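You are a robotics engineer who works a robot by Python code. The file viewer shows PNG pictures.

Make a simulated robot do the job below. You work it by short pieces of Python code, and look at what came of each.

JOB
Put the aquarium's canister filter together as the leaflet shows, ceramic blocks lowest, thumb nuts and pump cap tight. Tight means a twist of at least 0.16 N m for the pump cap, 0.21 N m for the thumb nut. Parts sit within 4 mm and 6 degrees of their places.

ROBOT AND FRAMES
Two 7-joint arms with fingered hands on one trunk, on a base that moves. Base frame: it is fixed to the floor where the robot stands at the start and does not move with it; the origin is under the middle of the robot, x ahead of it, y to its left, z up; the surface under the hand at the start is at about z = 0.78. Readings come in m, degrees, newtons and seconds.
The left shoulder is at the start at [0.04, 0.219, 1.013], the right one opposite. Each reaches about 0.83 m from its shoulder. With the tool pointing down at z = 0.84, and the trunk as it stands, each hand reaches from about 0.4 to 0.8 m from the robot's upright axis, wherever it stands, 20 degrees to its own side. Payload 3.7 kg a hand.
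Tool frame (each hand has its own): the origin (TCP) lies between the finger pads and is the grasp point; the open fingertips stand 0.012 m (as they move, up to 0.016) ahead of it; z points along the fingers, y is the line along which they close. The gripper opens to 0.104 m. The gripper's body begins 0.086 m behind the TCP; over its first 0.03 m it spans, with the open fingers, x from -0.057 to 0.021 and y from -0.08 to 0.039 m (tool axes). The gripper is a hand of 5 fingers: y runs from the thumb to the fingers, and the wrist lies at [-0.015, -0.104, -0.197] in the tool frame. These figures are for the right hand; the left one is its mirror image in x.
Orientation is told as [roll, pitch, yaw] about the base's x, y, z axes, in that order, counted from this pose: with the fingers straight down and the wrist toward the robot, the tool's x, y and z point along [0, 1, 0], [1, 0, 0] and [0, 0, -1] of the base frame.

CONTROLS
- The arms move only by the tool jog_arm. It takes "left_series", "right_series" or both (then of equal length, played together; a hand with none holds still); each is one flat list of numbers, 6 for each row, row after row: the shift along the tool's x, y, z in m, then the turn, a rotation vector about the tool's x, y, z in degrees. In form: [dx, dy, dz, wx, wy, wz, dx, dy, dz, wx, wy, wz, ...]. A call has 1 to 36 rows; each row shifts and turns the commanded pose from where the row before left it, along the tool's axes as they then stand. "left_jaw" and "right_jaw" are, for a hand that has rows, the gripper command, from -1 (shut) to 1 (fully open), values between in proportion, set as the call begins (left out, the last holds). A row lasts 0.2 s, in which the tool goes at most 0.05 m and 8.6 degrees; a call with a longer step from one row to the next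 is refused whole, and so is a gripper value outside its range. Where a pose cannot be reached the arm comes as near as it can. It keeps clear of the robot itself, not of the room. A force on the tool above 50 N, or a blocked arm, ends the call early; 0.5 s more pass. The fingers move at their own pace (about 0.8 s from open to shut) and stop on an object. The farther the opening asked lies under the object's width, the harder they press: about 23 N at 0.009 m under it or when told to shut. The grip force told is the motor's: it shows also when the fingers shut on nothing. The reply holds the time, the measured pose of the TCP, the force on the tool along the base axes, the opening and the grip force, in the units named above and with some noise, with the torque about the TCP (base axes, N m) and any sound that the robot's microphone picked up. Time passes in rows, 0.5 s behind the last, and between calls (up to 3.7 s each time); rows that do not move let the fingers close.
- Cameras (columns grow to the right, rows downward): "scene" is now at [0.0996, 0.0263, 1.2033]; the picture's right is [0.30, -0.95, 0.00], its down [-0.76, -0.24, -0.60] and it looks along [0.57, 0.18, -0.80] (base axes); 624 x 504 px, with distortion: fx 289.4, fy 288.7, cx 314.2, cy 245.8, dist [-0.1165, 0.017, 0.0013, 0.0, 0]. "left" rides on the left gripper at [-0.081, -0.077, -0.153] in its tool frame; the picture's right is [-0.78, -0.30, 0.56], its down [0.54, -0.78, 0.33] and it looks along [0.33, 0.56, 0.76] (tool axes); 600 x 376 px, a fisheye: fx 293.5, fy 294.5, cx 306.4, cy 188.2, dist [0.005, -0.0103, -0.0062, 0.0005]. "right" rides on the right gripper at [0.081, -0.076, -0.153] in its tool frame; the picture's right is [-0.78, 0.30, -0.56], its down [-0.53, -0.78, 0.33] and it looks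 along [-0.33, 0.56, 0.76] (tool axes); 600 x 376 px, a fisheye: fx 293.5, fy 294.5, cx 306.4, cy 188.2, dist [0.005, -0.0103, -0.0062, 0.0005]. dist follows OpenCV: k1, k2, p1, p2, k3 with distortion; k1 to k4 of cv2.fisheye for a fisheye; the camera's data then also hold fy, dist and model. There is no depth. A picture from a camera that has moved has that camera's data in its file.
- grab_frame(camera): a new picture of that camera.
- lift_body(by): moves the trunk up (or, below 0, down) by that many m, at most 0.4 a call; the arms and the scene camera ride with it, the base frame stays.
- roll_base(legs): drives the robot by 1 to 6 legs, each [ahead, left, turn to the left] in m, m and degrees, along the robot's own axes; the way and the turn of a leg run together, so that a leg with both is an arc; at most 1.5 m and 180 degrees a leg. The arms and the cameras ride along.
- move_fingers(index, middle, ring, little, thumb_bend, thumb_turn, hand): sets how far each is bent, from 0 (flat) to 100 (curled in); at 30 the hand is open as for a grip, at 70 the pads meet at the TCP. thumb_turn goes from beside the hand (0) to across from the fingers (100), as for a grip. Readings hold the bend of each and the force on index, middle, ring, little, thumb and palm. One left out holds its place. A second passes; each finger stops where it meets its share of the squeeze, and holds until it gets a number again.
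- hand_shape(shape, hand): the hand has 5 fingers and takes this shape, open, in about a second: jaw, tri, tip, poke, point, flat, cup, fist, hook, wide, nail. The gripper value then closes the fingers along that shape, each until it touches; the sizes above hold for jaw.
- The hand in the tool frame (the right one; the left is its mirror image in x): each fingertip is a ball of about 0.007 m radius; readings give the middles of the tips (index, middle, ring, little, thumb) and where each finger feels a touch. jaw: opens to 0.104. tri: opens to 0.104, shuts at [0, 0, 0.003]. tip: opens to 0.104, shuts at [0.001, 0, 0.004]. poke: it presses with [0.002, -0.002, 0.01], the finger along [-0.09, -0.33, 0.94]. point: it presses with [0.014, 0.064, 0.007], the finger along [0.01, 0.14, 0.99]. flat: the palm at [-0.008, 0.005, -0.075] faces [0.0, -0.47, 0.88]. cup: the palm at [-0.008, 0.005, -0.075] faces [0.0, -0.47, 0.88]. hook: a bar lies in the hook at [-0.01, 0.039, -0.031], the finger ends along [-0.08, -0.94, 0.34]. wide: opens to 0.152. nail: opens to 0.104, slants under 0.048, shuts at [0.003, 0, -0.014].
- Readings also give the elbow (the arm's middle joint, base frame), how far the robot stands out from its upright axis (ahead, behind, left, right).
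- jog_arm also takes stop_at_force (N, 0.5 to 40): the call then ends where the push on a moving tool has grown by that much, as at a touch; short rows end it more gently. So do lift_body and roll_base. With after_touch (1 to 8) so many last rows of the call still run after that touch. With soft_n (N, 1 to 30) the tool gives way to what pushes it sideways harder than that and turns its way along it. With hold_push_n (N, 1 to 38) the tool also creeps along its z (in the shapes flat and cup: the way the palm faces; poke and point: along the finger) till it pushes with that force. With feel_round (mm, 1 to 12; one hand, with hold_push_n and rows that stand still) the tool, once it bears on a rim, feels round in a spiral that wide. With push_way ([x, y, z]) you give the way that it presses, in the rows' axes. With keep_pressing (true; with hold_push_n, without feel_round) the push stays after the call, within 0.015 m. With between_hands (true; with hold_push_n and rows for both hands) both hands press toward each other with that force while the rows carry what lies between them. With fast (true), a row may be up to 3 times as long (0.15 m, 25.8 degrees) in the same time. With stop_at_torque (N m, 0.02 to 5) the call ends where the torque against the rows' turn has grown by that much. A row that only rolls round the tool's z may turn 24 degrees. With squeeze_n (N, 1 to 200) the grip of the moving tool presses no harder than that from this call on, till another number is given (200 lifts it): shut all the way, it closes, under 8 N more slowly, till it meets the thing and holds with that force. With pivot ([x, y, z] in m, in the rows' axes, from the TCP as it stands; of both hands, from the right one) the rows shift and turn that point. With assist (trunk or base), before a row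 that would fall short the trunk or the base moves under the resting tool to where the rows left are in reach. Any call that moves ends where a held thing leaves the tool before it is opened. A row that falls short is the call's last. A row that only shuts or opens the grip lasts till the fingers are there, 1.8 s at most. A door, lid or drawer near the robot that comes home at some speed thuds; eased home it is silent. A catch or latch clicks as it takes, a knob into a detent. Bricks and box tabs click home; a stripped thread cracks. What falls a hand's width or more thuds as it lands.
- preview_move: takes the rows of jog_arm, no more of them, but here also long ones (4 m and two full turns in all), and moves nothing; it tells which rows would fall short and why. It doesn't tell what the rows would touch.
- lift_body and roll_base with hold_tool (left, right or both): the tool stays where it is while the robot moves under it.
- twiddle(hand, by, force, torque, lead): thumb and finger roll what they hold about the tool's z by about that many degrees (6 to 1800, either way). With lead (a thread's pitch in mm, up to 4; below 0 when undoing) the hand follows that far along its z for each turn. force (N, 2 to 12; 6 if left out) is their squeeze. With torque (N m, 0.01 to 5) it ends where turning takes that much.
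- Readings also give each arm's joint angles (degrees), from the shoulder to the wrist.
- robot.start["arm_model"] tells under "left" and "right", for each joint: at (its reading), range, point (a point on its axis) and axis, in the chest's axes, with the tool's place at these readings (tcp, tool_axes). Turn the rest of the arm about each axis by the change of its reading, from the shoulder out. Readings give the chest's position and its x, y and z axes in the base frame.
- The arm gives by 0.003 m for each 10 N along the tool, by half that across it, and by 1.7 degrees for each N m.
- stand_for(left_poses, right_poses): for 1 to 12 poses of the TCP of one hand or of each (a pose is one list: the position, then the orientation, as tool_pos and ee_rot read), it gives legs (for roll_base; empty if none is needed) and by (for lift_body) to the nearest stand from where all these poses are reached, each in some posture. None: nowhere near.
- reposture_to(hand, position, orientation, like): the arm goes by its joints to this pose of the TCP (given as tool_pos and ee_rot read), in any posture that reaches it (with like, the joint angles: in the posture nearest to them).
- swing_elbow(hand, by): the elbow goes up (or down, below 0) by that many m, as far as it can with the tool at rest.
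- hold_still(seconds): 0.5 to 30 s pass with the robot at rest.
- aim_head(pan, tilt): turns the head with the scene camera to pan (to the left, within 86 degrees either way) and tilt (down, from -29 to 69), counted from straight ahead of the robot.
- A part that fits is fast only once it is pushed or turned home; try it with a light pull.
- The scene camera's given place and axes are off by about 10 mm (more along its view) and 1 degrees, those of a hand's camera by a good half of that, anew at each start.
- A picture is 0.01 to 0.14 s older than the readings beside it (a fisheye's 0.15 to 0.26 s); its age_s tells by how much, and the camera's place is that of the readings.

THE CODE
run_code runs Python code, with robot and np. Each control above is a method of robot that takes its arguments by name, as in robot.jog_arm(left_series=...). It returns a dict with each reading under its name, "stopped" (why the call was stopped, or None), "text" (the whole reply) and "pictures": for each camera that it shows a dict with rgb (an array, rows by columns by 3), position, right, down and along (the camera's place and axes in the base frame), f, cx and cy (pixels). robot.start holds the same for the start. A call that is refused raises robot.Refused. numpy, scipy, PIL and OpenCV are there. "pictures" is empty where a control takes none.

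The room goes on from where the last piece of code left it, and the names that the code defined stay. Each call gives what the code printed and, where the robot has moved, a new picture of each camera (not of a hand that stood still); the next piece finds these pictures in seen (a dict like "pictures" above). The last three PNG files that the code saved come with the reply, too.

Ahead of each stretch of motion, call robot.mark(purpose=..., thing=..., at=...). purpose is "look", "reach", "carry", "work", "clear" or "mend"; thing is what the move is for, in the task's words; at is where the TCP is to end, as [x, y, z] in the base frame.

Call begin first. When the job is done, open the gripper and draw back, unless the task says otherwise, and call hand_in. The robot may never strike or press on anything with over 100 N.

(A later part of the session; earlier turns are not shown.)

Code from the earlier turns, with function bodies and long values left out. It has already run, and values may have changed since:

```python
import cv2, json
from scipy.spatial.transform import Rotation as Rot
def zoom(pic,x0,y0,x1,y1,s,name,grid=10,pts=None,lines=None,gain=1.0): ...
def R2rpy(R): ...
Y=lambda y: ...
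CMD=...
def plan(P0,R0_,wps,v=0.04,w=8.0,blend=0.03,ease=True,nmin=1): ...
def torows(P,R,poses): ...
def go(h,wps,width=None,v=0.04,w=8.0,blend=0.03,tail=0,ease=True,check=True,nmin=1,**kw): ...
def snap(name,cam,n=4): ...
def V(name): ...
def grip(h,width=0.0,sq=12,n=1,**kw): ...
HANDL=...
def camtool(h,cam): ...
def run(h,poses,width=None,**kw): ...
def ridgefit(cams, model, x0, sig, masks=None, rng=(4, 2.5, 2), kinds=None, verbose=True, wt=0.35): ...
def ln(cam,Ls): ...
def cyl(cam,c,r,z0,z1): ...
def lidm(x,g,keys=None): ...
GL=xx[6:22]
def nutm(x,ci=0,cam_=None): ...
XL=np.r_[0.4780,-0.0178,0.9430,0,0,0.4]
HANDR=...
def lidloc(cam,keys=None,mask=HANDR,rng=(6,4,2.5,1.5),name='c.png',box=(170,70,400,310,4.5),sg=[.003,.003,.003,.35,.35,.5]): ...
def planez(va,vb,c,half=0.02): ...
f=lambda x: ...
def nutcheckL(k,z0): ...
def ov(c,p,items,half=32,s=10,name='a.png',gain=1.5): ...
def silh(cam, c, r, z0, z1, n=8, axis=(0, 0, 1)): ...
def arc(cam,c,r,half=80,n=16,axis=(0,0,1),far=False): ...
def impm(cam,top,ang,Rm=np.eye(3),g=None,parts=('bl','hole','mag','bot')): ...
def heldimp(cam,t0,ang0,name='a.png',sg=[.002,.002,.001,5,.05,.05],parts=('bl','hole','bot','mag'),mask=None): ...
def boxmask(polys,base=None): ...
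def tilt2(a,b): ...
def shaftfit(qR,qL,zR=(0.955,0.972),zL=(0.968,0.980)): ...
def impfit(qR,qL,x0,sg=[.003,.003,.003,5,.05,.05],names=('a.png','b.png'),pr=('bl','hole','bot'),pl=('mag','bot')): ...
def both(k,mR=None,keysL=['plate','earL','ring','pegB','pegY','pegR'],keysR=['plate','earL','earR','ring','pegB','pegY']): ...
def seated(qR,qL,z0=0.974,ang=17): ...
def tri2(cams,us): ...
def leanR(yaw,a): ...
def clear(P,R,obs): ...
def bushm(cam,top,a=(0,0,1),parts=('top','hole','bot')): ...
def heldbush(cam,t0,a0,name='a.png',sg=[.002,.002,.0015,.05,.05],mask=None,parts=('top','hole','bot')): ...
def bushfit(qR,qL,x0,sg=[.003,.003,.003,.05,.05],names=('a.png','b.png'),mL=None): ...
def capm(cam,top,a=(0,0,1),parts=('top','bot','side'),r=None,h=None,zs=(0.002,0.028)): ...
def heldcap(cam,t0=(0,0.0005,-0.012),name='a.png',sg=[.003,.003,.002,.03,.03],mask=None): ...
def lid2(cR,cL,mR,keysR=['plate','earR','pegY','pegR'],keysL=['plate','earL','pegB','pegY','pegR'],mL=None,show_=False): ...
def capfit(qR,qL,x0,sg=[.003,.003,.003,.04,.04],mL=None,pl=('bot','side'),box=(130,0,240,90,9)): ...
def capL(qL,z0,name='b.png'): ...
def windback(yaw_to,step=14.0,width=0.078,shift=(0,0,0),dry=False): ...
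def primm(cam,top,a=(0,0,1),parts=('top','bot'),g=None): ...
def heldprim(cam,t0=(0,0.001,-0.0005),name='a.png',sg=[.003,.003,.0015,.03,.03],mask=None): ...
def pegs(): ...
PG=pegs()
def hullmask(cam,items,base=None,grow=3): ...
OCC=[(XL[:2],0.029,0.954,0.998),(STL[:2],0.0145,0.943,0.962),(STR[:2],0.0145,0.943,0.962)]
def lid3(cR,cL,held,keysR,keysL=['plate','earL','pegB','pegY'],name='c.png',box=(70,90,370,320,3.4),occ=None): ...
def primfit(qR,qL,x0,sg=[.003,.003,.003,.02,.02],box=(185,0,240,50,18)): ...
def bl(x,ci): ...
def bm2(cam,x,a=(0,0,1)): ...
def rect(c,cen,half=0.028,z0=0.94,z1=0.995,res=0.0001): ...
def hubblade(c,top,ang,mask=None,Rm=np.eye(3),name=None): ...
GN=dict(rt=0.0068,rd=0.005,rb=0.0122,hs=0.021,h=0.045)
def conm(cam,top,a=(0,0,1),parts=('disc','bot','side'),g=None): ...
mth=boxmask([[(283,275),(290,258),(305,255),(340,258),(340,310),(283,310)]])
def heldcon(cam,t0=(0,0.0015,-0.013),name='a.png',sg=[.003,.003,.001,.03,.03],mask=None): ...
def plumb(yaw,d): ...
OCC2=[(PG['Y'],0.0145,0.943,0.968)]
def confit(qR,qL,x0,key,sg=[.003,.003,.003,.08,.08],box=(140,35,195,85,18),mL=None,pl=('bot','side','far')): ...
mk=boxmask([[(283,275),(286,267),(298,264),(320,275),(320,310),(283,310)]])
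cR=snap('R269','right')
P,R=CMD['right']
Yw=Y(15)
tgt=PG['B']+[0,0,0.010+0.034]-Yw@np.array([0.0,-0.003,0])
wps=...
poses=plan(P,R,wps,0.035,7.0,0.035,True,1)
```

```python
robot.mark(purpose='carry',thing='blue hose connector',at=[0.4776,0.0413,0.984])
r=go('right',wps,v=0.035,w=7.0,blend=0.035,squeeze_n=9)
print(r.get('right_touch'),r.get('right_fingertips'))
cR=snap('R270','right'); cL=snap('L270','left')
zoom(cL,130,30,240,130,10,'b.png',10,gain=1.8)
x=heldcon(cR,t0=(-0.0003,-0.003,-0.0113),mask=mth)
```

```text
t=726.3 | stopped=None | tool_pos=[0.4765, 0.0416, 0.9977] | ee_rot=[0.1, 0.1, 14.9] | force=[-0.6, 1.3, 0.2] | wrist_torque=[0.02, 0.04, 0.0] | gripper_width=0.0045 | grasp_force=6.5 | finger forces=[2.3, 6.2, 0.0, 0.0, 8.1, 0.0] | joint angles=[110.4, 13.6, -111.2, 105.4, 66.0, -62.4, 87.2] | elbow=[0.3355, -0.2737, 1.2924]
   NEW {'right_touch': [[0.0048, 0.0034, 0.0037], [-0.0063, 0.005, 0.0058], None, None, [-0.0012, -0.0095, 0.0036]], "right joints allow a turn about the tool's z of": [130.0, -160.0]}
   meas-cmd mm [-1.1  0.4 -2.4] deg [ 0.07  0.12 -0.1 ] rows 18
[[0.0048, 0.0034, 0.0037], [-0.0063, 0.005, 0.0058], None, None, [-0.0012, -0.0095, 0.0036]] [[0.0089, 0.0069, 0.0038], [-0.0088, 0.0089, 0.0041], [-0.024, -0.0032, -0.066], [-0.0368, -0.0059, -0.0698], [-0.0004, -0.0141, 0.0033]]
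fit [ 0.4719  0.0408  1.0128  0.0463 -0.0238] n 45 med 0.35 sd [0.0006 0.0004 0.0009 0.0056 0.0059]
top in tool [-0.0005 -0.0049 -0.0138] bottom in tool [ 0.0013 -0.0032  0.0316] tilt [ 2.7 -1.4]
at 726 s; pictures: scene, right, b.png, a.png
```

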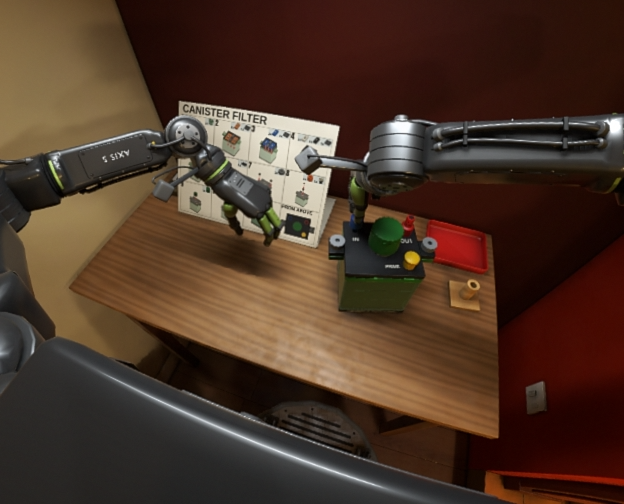

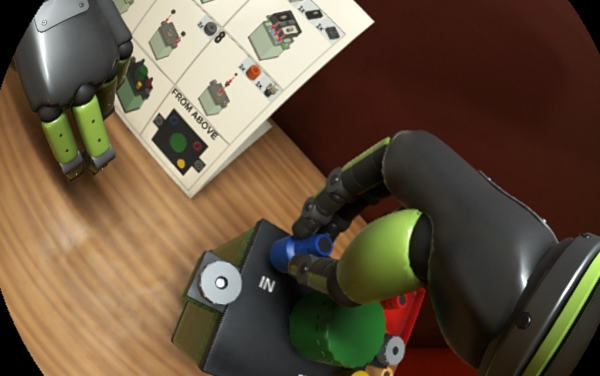

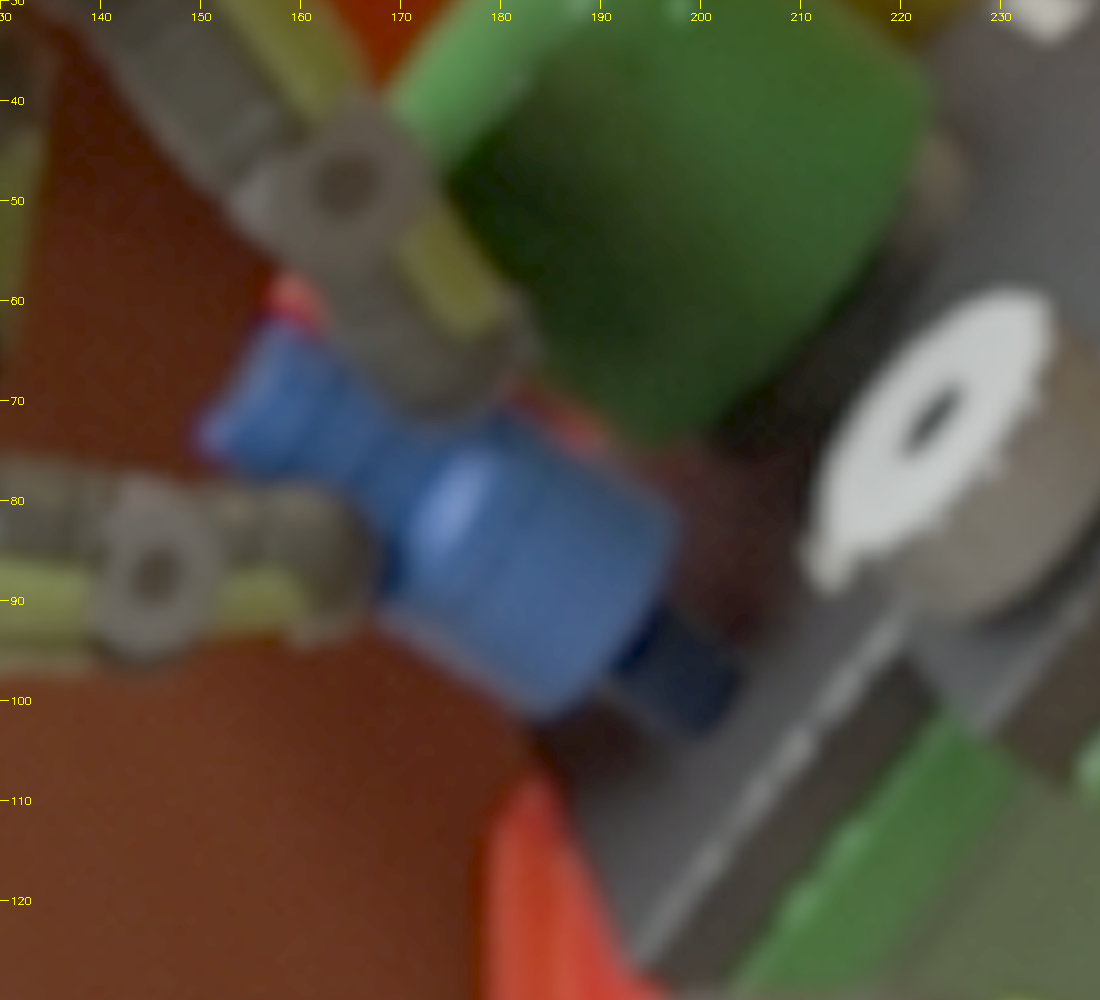

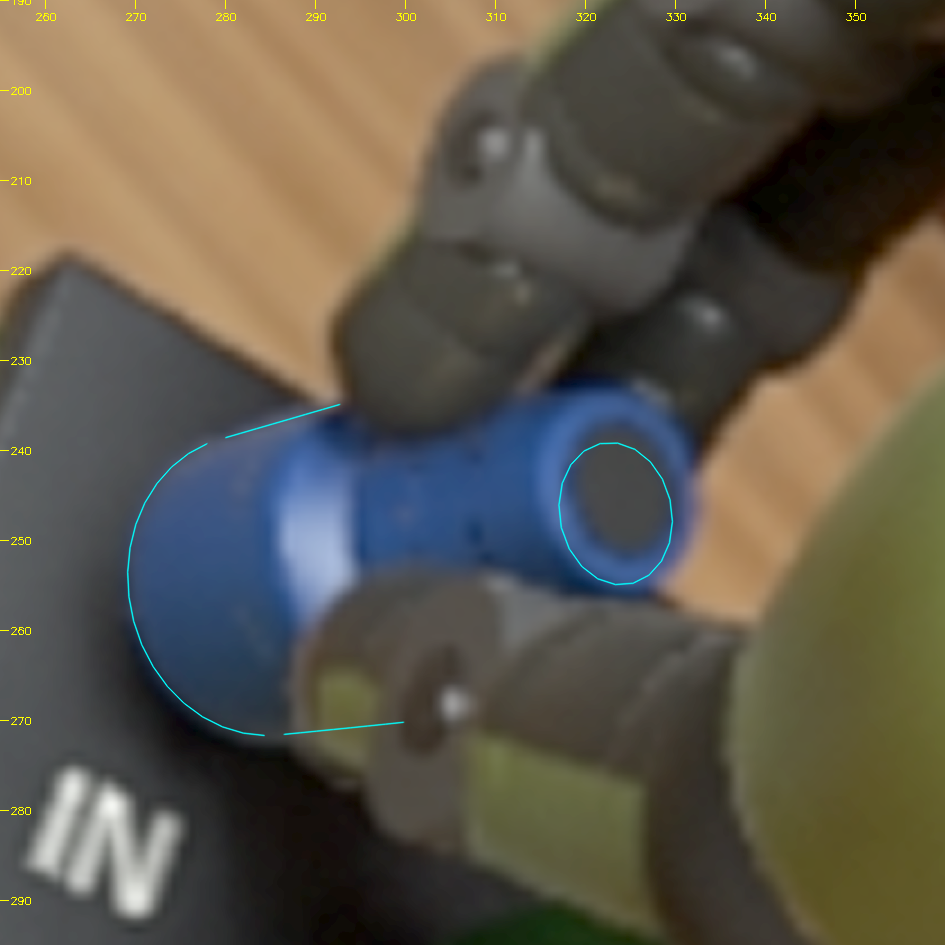

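```python
OCC3=OCC2+[(PG['R'][:2],0.013,0.943,0.991)]
try:
    qR,qL=lid3(cR,cL,held=(0.016,0.02,0.036),keysR=['plate','earL'],keysL=['plate','earL'],occ=OCC3,box=(160,200,420,376,4.2))
except Exception as e: print(e)
zoom(qL,150,0,330,140,6,'b.png',10,gain=1.8,lines=ln(qL,lidm(XL,GL,['plate','earL','pegB'])))
```

```text
fit [ 0.4549 -0.0194  0.9435 -0.1153 -0.0111 16.2479] n 28 med 0.16 sd [0.0004 0.0002 0.001  0.341  0.324  0.1359]
fit [ 0.4527 -0.0176  0.9422  0.8329  0.5315 15.647 ] n 57 med 0.13 sd [0.0002 0.0007 0.0003 0.2687 0.1343 0.1425]
TCP in lid frame [0.4742 0.044  0.9985] [ 0.09  0.14 14.6 ]
at 726 s; pictures: c.png, b.png
```

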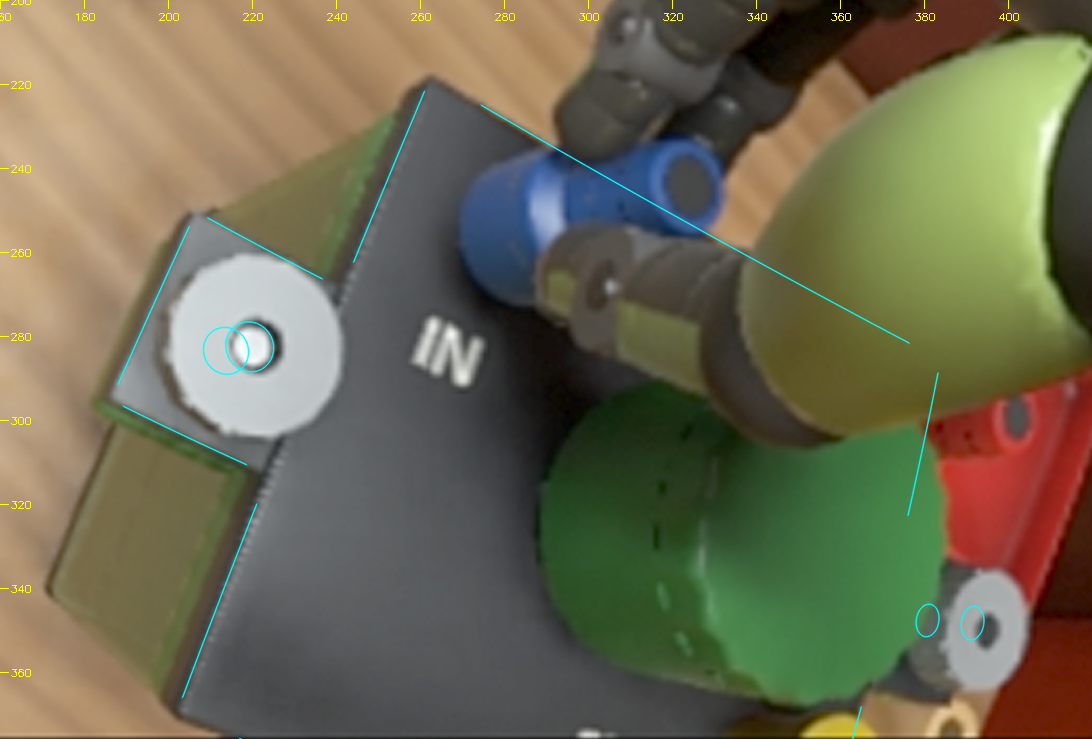

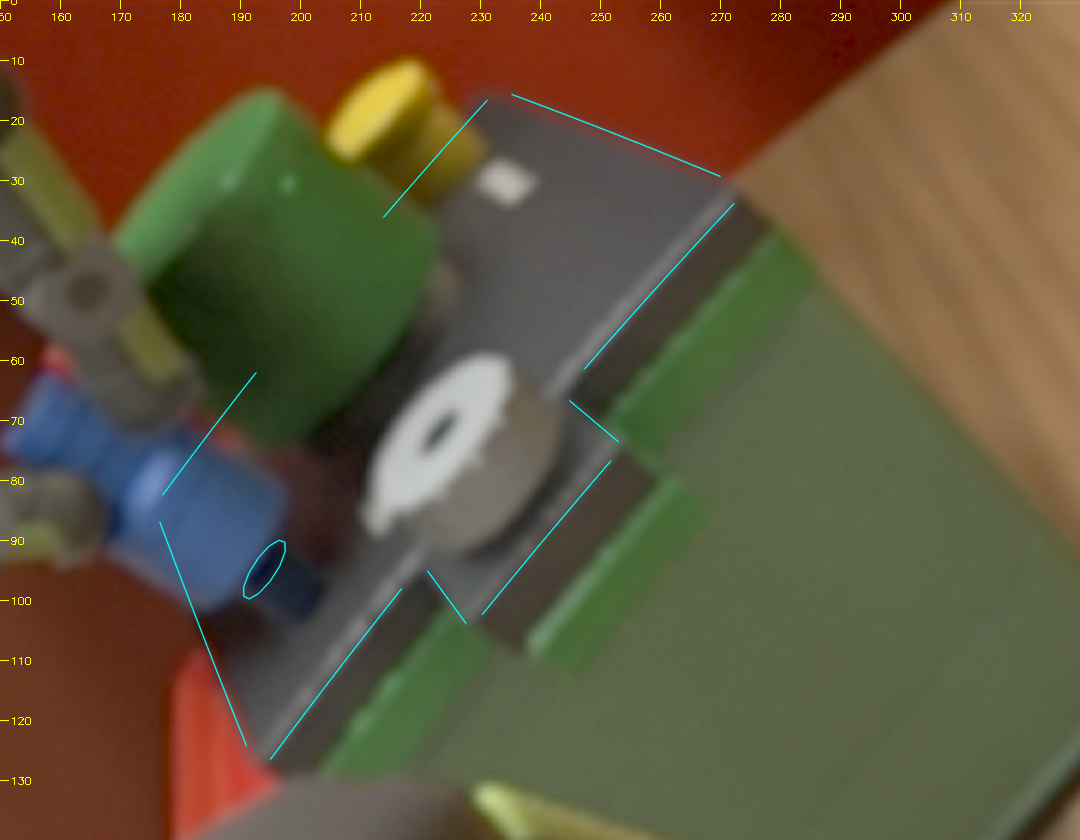

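```python
c0=V('L266')
m0=hullmask(c0,OCC+OCC3+[(np.array([0.505,-0.059]),0.04,0.97,1.05)],HANDL,2)
qL0=lidloc(c0,keys=['plate','earL','pegB'],mask=m0,name=None,rng=(4,2.5,1.5))
# check that the left picture has not shifted
def shiftof(a,b,box):
    x0,y0,x1,y1=box
    A=cv2.cvtColor(a['rgb'],cv2.COLOR_RGB2GRAY)[y0:y1,x0:x1].astype(np.float32); B=cv2.cvtColor(b['rgb'],cv2.COLOR_RGB2GRAY)[y0:y1,x0:x1].astype(np.float32)
    W=np.eye(2,3,dtype=np.float32); cc,W=cv2.findTransformECC(A,B,W,cv2.MOTION_TRANSLATION); return W[:,2].round(2),round(cc,3)
print(shiftof(c0,cL,(208,50,290,135)))
def useL(c): q=dict(qL0); q['rgb']=c['rgb']; return q
qL=useL(cL)
mLb=boxmask([[(130,76),(164,76),(169,84),(168,92),(160,98),(130,98)],[(150,40),(175,40),(186,64),(181,73),(170,74),(160,62)],[(190,94),(197,88),(206,98),(200,106)]])
x=confit(qR,qL,[0.4715,0.0435,1.0105,0,0],'B',box=(140,50,215,112,15),mL=mLb,pl=('bot','side','far'))
```

```text
fit [ 0.4527 -0.0144  0.9431  0.3125  0.0822 16.0856] n 84 med 0.19 sd [0.0002 0.0006 0.0002 0.1757 0.1173 0.0983]
(array([ 0.45, -0.68], dtype=float32), 0.967)
fit [ 0.4726  0.0432  1.0085 -0.0008  0.0121] n 85 med 0.35 sd [0.0002 0.0001 0.0001 0.0046 0.0054]
top [0.4726 0.0432 1.0085] bottom [0.4721 0.0432 0.963 ] axis [0.012 0.001 1.   ] need [ 0.0026 -0.0027 -0.0069]
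top in tool [-0.0003 -0.0018 -0.01  ] bottom in tool [-0.0003 -0.0022  0.0355]
at 726 s; pictures: a.png, b.png
```

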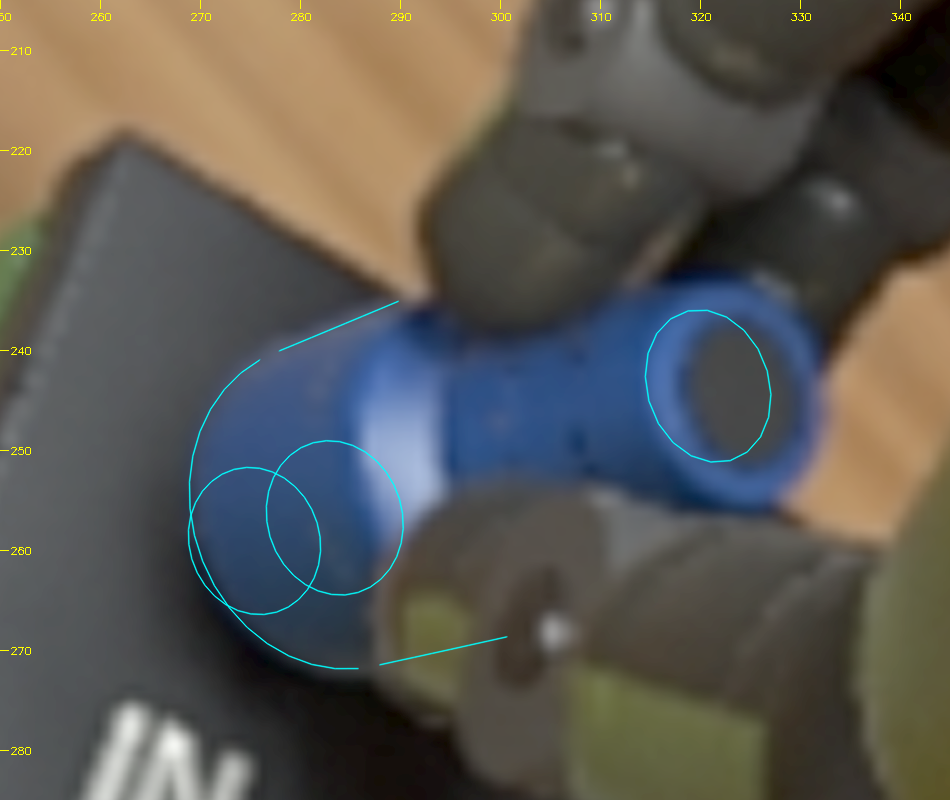

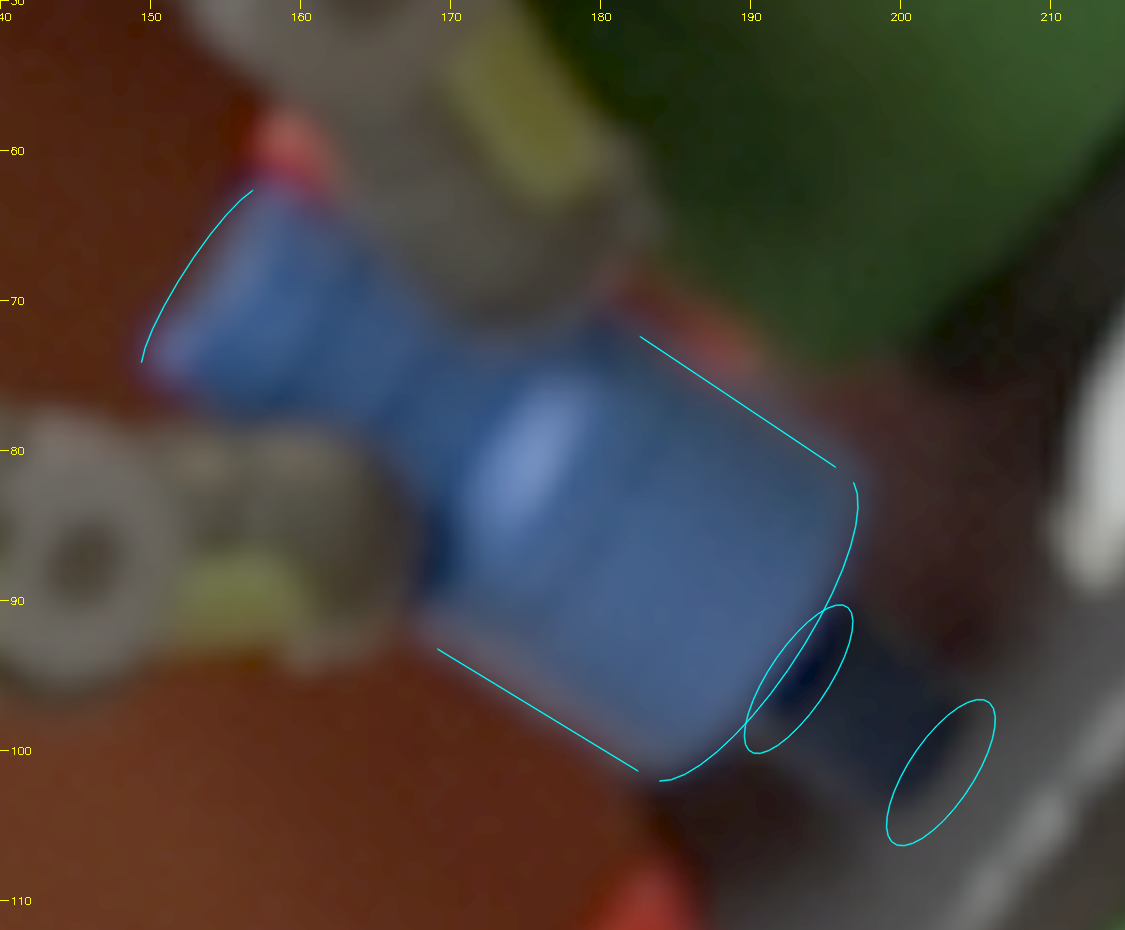

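```python
def useL(c):
    s,cc=shiftof(c0,c,(208,55,290,135)); print('shift',s,cc)
    q=dict(qL0); q['rgb']=cv2.warpAffine(c['rgb'],np.array([[1,0,s[0]],[0,1,s[1]]],np.float32),(600,376),flags=cv2.INTER_CUBIC|cv2.WARP_INVERSE_MAP); return q
qL=useL(cL)
def confit2(qR,qL,x0,key='B',box=(140,50,215,112,15),mL=None,rng=(2,1.5,1.2)):
    def m(x,ci):
        a=tilt2(x[3],x[4])[:,2]
        if ci==0: return conm(qR,x[:3],a,('disc','bot','side'),g=dict(GN,rd=0.0045))+[(arc(qR,x[:3],x[5],axis=a,half=100,n=14,far=True),0)]
        return conm(qL,x[:3],a,('bot','side'))+[(l,0) for l in silh(qL,x[:3]-a*GN['h'],x[6],0.036,0.043,5,a)]
    mk=boxmask([[(286,274),(286,262),(292,255),(300,251),(312,252),(340,257),(340,310),(286,310)],[(290,215),(290,230),(298,239),(308,237),(316,231),(320,210)]])
    x=ridgefit([qR,qL],m,list(x0)+[0.007,0.0072],[.003,.003,.003,.08,.08,.0005,.0005],[mk,mL],rng=rng)
    a=tilt2(x[3],x[4])[:,2]; b=x[:3]-a*GN['h']; print('top',x[:3].round(4),'bottom',b.round(4),'axis',a.round(3),'need',(PG[key]-b).round(4))
    Pq,Rq=camtool('right',qR); print('top in tool',(Rq.T@(x[:3]-Pq)).round(4),'bottom in tool',(Rq.T@(b-Pq)).round(4))
    pg=lambda q:cyl(q,PG[key],0.0059,0.943,0.9561)
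    zoom(qR,250,205,345,285,10,'a.png',10,gain=1.6,lines=ln(qR,m(x,0))+pg(qR))
    zoom(qL,*box,'b.png',10,gain=1.8,lines=ln(qL,m(x,1))+pg(qL))
    return x
x=confit2(qR,qL,[0.4729,0.0420,1.0088,0.028,0.015],mL=mLb)
```

```text
shift [ 0.48 -0.65] 0.97
fit [0.4741 0.0411 1.008  0.0518 0.0361 0.0069 0.0071] n 89 med 0.29 sd [0.0002 0.0001 0.0002 0.0033 0.0045 0.0001 0.0002]
top [0.4741 0.0411 1.008 ] bottom [0.4725 0.0435 0.9626] axis [ 0.036 -0.052  0.998] need [ 0.0022 -0.003  -0.0065]
top in tool [-0.0027 -0.0008 -0.0095] bottom in tool [-0.0001 -0.0017  0.0359]
at 726 s; pictures: a.png, b.png
```

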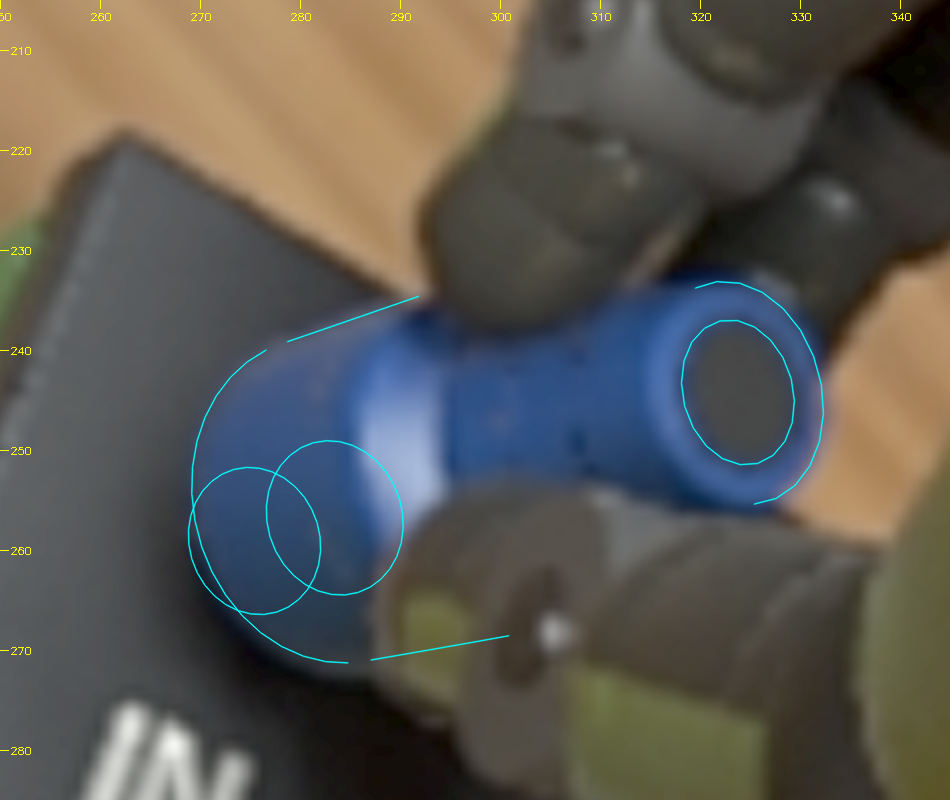

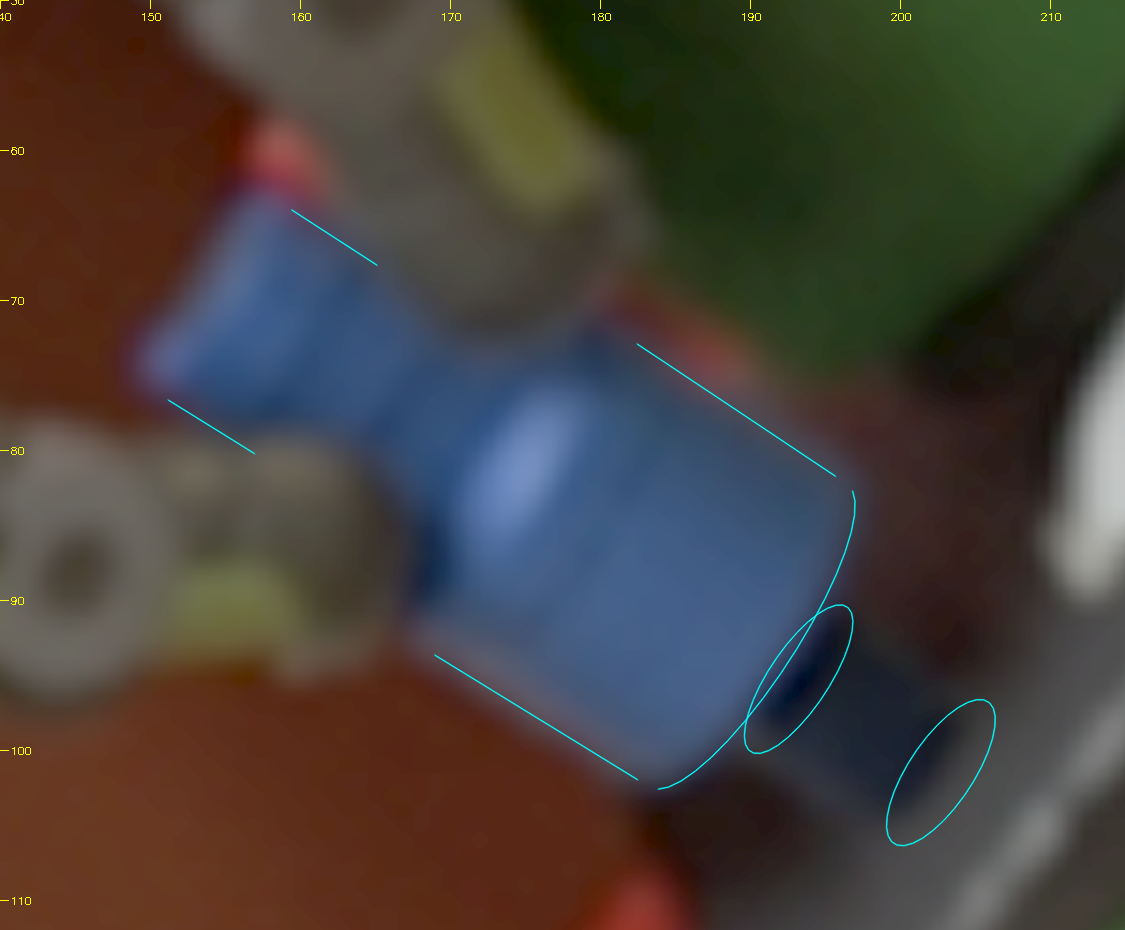

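```python
P,R=CMD['right']
ax=np.array([0.028,-0.05]); dR=Rot.from_rotvec([ax[1],-ax[0],0]).as_matrix()
bt=np.array([0.0005,-0.0022,0.035]); b=P+R@bt
R2=dR@R; P2=b+np.array([0.0028,-0.0033,-0.003])-R2@bt
print(P2.round(4),R2rpy(R2).round(1))
r=go('right',[(P2,R2)],v=0.004,w=2,nmin=3)
cR=snap('R271','right'); cL=snap('L271','left')
Pq,_=camtool('right',cR)
qR=lidloc(cR,keys=['plate','earL'],mask=hullmask(cR,OCC+OCC3+[(Pq[:2],0.016,Pq[2]-0.036,Pq[2]+0.02)],HANDR),name=None)
qL=useL(cL); Pq,Rq=camtool('right',qR); print('TCP',Pq.round(4),R2rpy(Rq).round(2))
t0=Pq+Rq@np.array([-0.0024,-0.0011,-0.010])
x=confit2(qR,qL,list(t0)+[0,0],mL=mLb)
```

```text
[0.4794 0.0397 0.9971] [-3.2 -0.8 15. ]
t=727.4 | stopped=None | tool_pos=[0.4794, 0.0399, 0.9951] | ee_rot=[-3.1, -0.6, 14.7] | force=[0.0, 0.5, 0.7] | wrist_torque=[0.03, 0.01, 0.0] | gripper_width=0.0059 | grasp_force=6.5 | finger forces=[1.4, 6.5, 0.0, 0.0, 7.6, 0.0] | joint angles=[110.8, 11.9, -112.0, 105.1, 65.3, -64.5, 87.2] | elbow=[0.3338, -0.2649, 1.2943]
   NEW {'right_touch': [[0.003, 0.0027, 0.0038], [-0.0065, 0.0042, 0.0051], None, None, [-0.0011, -0.0095, 0.0028]], "right joints allow a turn about the tool's z of": [120.0, -160.0]}
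   meas-cmd mm [ 0.   0.2 -2. ] deg [ 0.03  0.22 -0.32] rows 4
fit [ 0.4546 -0.0184  0.9439 -0.0887  0.0947 16.1281] n 30 med 0.11 sd [0.0004 0.0002 0.0008 0.348  0.2822 0.1265]
shift [ 0.41 -0.48] 0.97
TCP [0.4771 0.0413 0.9953] [-3.16 -0.63 14.56]
fit [ 0.4756  0.0397  1.0066 -0.0093  0.0038  0.0068  0.007 ] n 90 med 0.29 sd [0.0002 0.0001 0.0002 0.0033 0.0043 0.0001 0.0002]
top [0.4756 0.0397 1.0066] bottom [0.4754 0.0393 0.9611] axis [0.004 0.009 1.   ] need [-0.0008  0.0012 -0.005 ]
top in tool [-0.0018 -0.0017 -0.0112] bottom in tool [ 0.0004 -0.0025  0.0342]
at 727 s; pictures: scene, right, a.png, b.png
```

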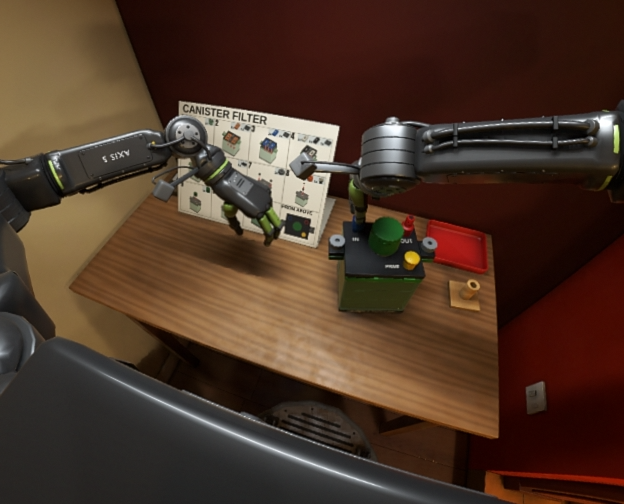

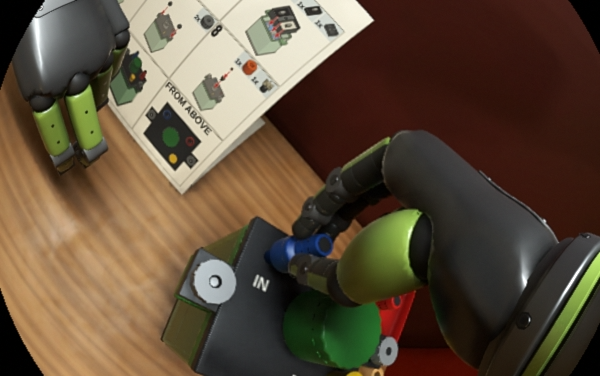

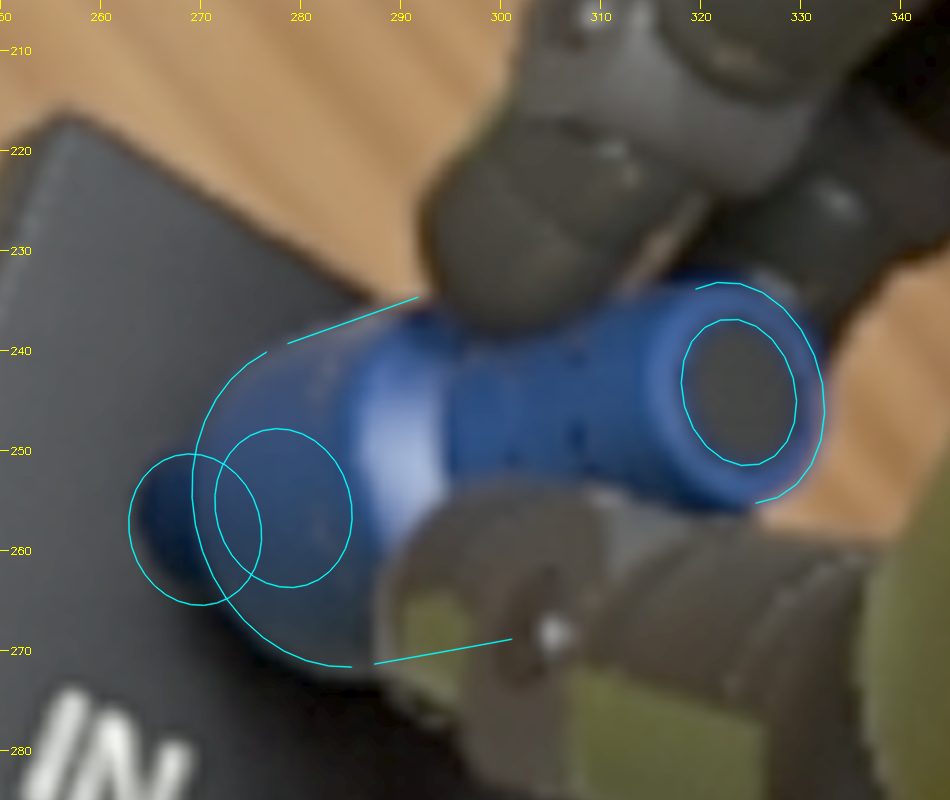

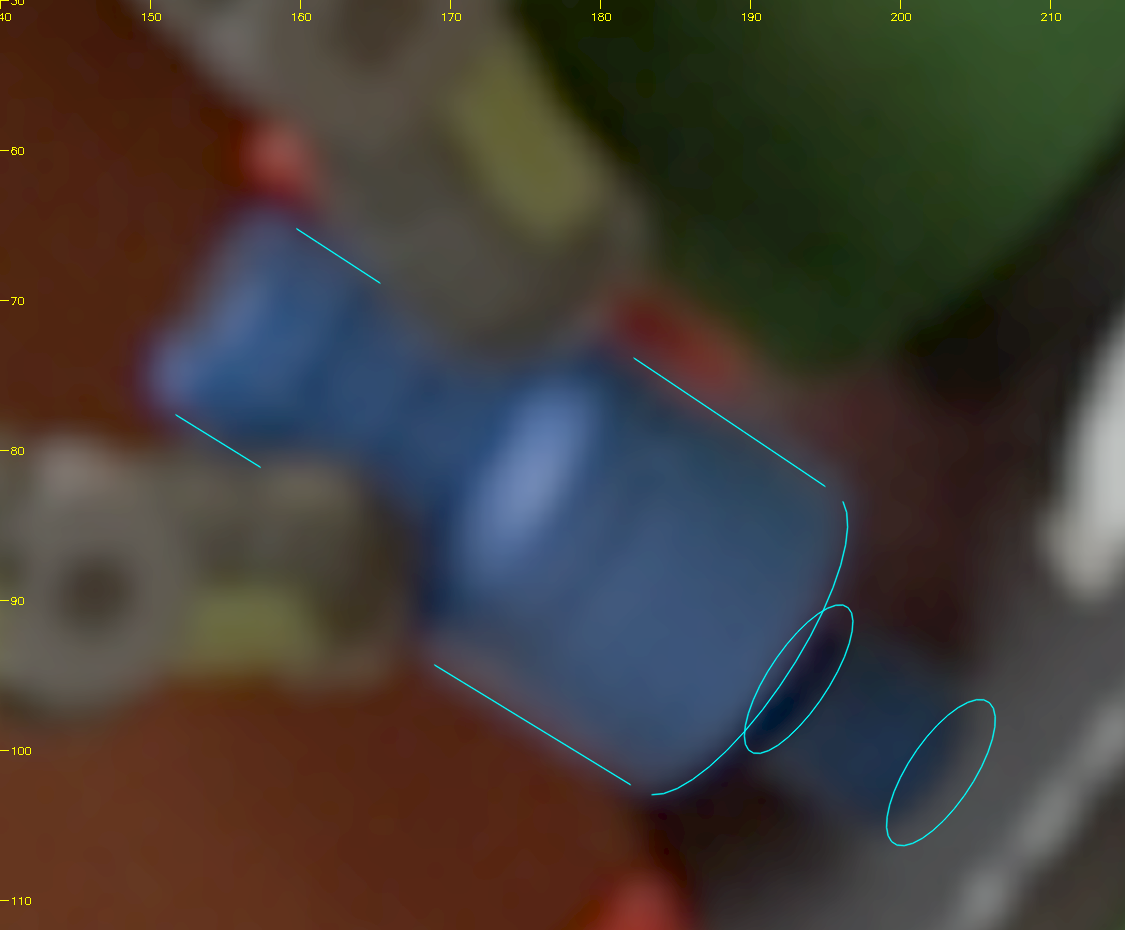

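```python
P,R=CMD['right']
d=np.array([-0.0008,0.0012,0])
poses=[(P+d*0.6+[0,0,-0.0015],R),(P+d+[0,0,-0.003],R)]+[(P+d+[0,0,-0.003-0.0015*i],R) for i in range(1,11)]
r=run('right',poses,stop_at_force=3); print(r.get('heard'))
cR=snap('R272','right'); cL=snap('L272','left')
Pq,_=camtool('right',cR)
qR=lidloc(cR,keys=['plate','earL'],mask=hullmask(cR,OCC+OCC3+[(Pq[:2],0.016,Pq[2]-0.036,Pq[2]+0.02)],HANDR),name=None)
qL=useL(cL); Pq,Rq=camtool('right',qR); print('TCP',Pq.round(4),R2rpy(Rq).round(2))
t0=Pq+Rq@np.array([-0.0018,-0.0017,-0.0112])
x=confit2(qR,qL,list(t0)+[0,0],mL=None,box=(145,55,220,117,15))
```

```text
t=729.5 | stopped=stopped in row 8 (right hand): the force on the tool changed by as much as was asked; the commanded pose now lies on the row's line, as far along as the tool got | tool_pos=[0.4783, 0.0408, 0.9887] | ee_rot=[-3.1, -0.6, 14.7] | force=[-0.5, 0.6, 0.0] | wrist_torque=[0.0, -0.01, 0.0] | gripper_width=0.0045 | grasp_force=8.4 | finger forces=[3.3, 8.9, 0.0, 0.0, 10.1, 0.1] | joint angles=[109.9, 11.6, -112.4, 105.0, 64.2, -64.4, 87.9] | elbow=[0.3382, -0.2633, 1.2924]
   NEW {'right_touch': [[0.005, 0.0028, 0.0038], [-0.0065, 0.0065, 0.0061], None, None, [-0.0013, -0.0086, 0.0041]], "right joints allow a turn about the tool's z of": [120.0, -160.0], 'stopped in row 8 (right hand)': "the force on the tool changed by as much as was asked; the commanded pose now lies on the row's line, as far along as the tool got"}
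   meas-end mm [-0.3 -0.1  9.6] deg [ 0.03  0.22 -0.32] rows 12
None
fit [ 0.4538 -0.0193  0.9437 -0.1483  0.1035 16.2189] n 30 med 0.15 sd [0.0003 0.0002 0.0007 0.3356 0.2878 0.136 ]
shift [ 0.47 -0.64] 0.968
TCP [0.4759 0.0415 0.9886] [-3.09 -0.55 14.52]
fit [0.4755 0.0386 0.9985 0.066  0.0119 0.0069 0.0069] n 101 med 0.23 sd [0.0001 0.0001 0.0001 0.0032 0.004  0.0001 0.0001]
top [0.4755 0.0386 0.9985] bottom [0.4749 0.0416 0.9531] axis [ 0.012 -0.066  0.998] need [-0.0003 -0.0012  0.003 ]
top in tool [-0.0032 -0.001  -0.0098] bottom in tool [ 0.0022 -0.0012  0.0354]
at 729 s; pictures: scene, right, a.png, b.png
```

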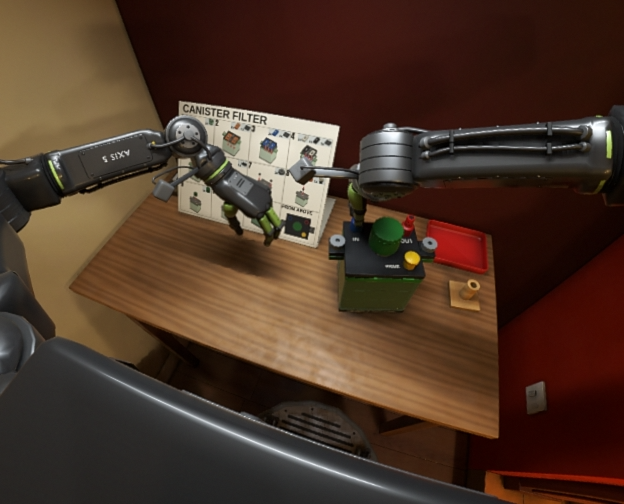

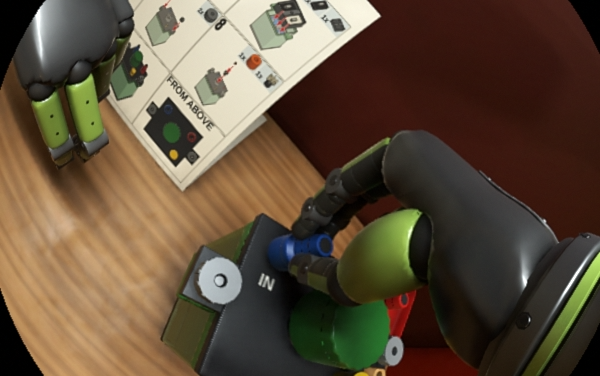

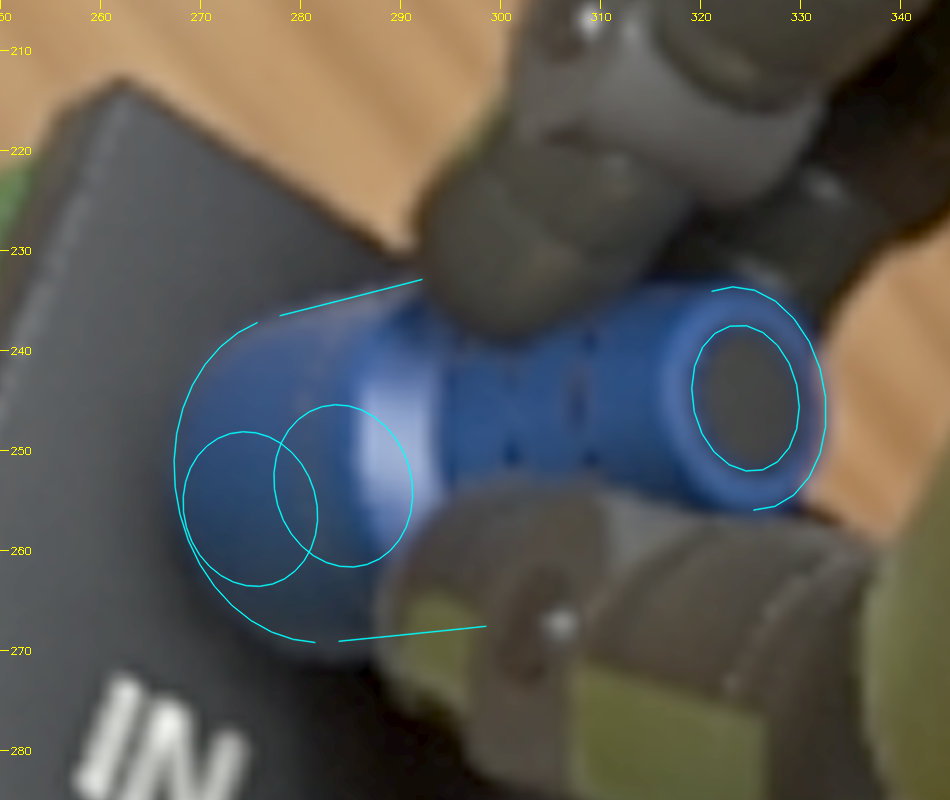

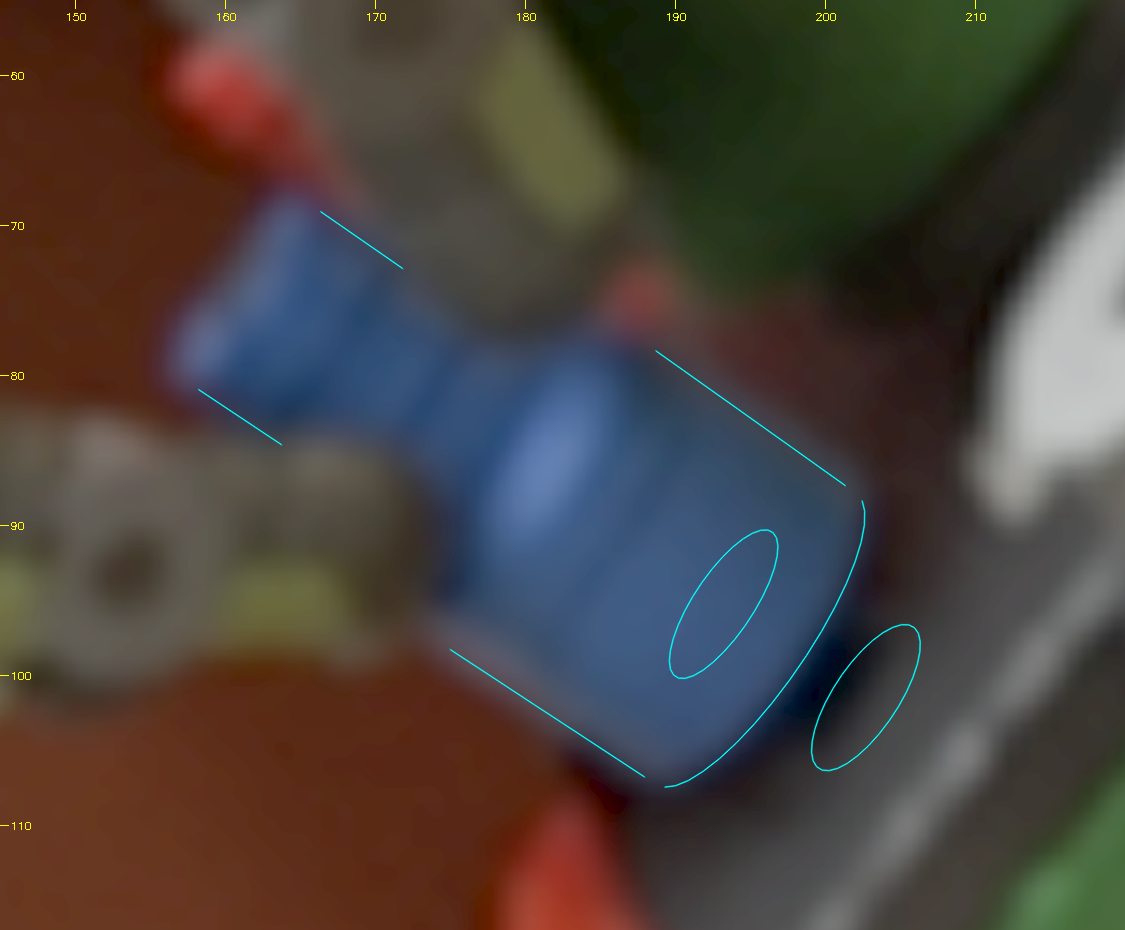

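```python
P,_=CMD['right']; CMD['right']=(P,R2); R=R2
d=np.array([-0.0003,0.002,0])
poses=[(P+d*0.5,R),(P+d+[0,0,-0.0005],R)]+[(P+d+[0,0,-0.0005-0.0012*i],R) for i in range(1,8)]
r=run('right',poses,stop_at_force=3.5); print(r.get('heard'))
def look(n,t=(-0.002,-0.0015,-0.0105),box=(145,55,220,117,15),tl=(0,0)):
    global cR,cL,qR,qL
    cR=snap('R%d'%n,'right'); cL=snap('L%d'%n,'left')
    Pq,_=camtool('right',cR)
    qR=lidloc(cR,keys=['plate','earL'],mask=hullmask(cR,OCC+OCC3+[(Pq[:2],0.016,Pq[2]-0.036,Pq[2]+0.02)],HANDR),name=None)
    qL=useL(cL); Pq,Rq=camtool('right',qR); print('TCP',Pq.round(4),R2rpy(Rq).round(2))
    return confit2(qR,qL,list(Pq+Rq@np.array(t))+list(tl),mL=None,box=box)
x=look(273)
```

```text
t=731.0 | stopped=stopped in row 5 (right hand): the force on the tool changed by as much as was asked; the commanded pose now lies on the row's line, as far along as the tool got | tool_pos=[0.4786, 0.043, 0.9873] | ee_rot=[-3.1, -0.6, 14.7] | force=[-0.2, -0.4, -0.8] | wrist_torque=[0.0, -0.02, -0.01] | gripper_width=0.004 | grasp_force=9.5 | finger forces=[3.3, 8.0, 0.1, 0.0, 9.9, 0.0] | joint angles=[109.7, 11.2, -112.1, 104.6, 64.2, -64.6, 87.9] | elbow=[0.337, -0.2632, 1.2887]
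   NEW {'right_touch': [[0.0046, 0.0031, 0.0041], [-0.0075, 0.0064, 0.0053], None, None, [-0.0013, -0.0095, 0.0036]], "right joints allow a turn about the tool's z of": [120.0, -160.0], 'stopped in row 5 (right hand)': "the force on the tool changed by as much as was asked; the commanded pose now lies on the row's line, as far along as the tool got"}
   meas-end mm [0.6 0.2 7.5] deg [ 0.03  0.22 -0.32] rows 9
None
fit [ 0.4541 -0.0182  0.9437 -0.1522  0.0883 16.2403] n 27 med 0.11 sd [0.0004 0.0002 0.0008 0.3381 0.3004 0.1377]
shift [ 0.54 -0.82] 0.968
TCP [0.4761 0.044  0.988 ] [-3.07 -0.58 14.49]
fit [ 0.4759  0.0422  0.9982 -0.0121  0.0252  0.007   0.0068] n 101 med 0.23 sd [0.0001 0.0001 0.0001 0.0033 0.0043 0.0001 0.0001]
top [0.4759 0.0422 0.9982] bottom [0.4748 0.0416 0.9527] axis [0.025 0.012 1.   ] need [-0.0001 -0.0011  0.0034]
top in tool [-0.0023 -0.0005 -0.0101] bottom in tool [-0.0001 -0.0022  0.0353]
at 731 s; pictures: scene, a.png, b.png
```

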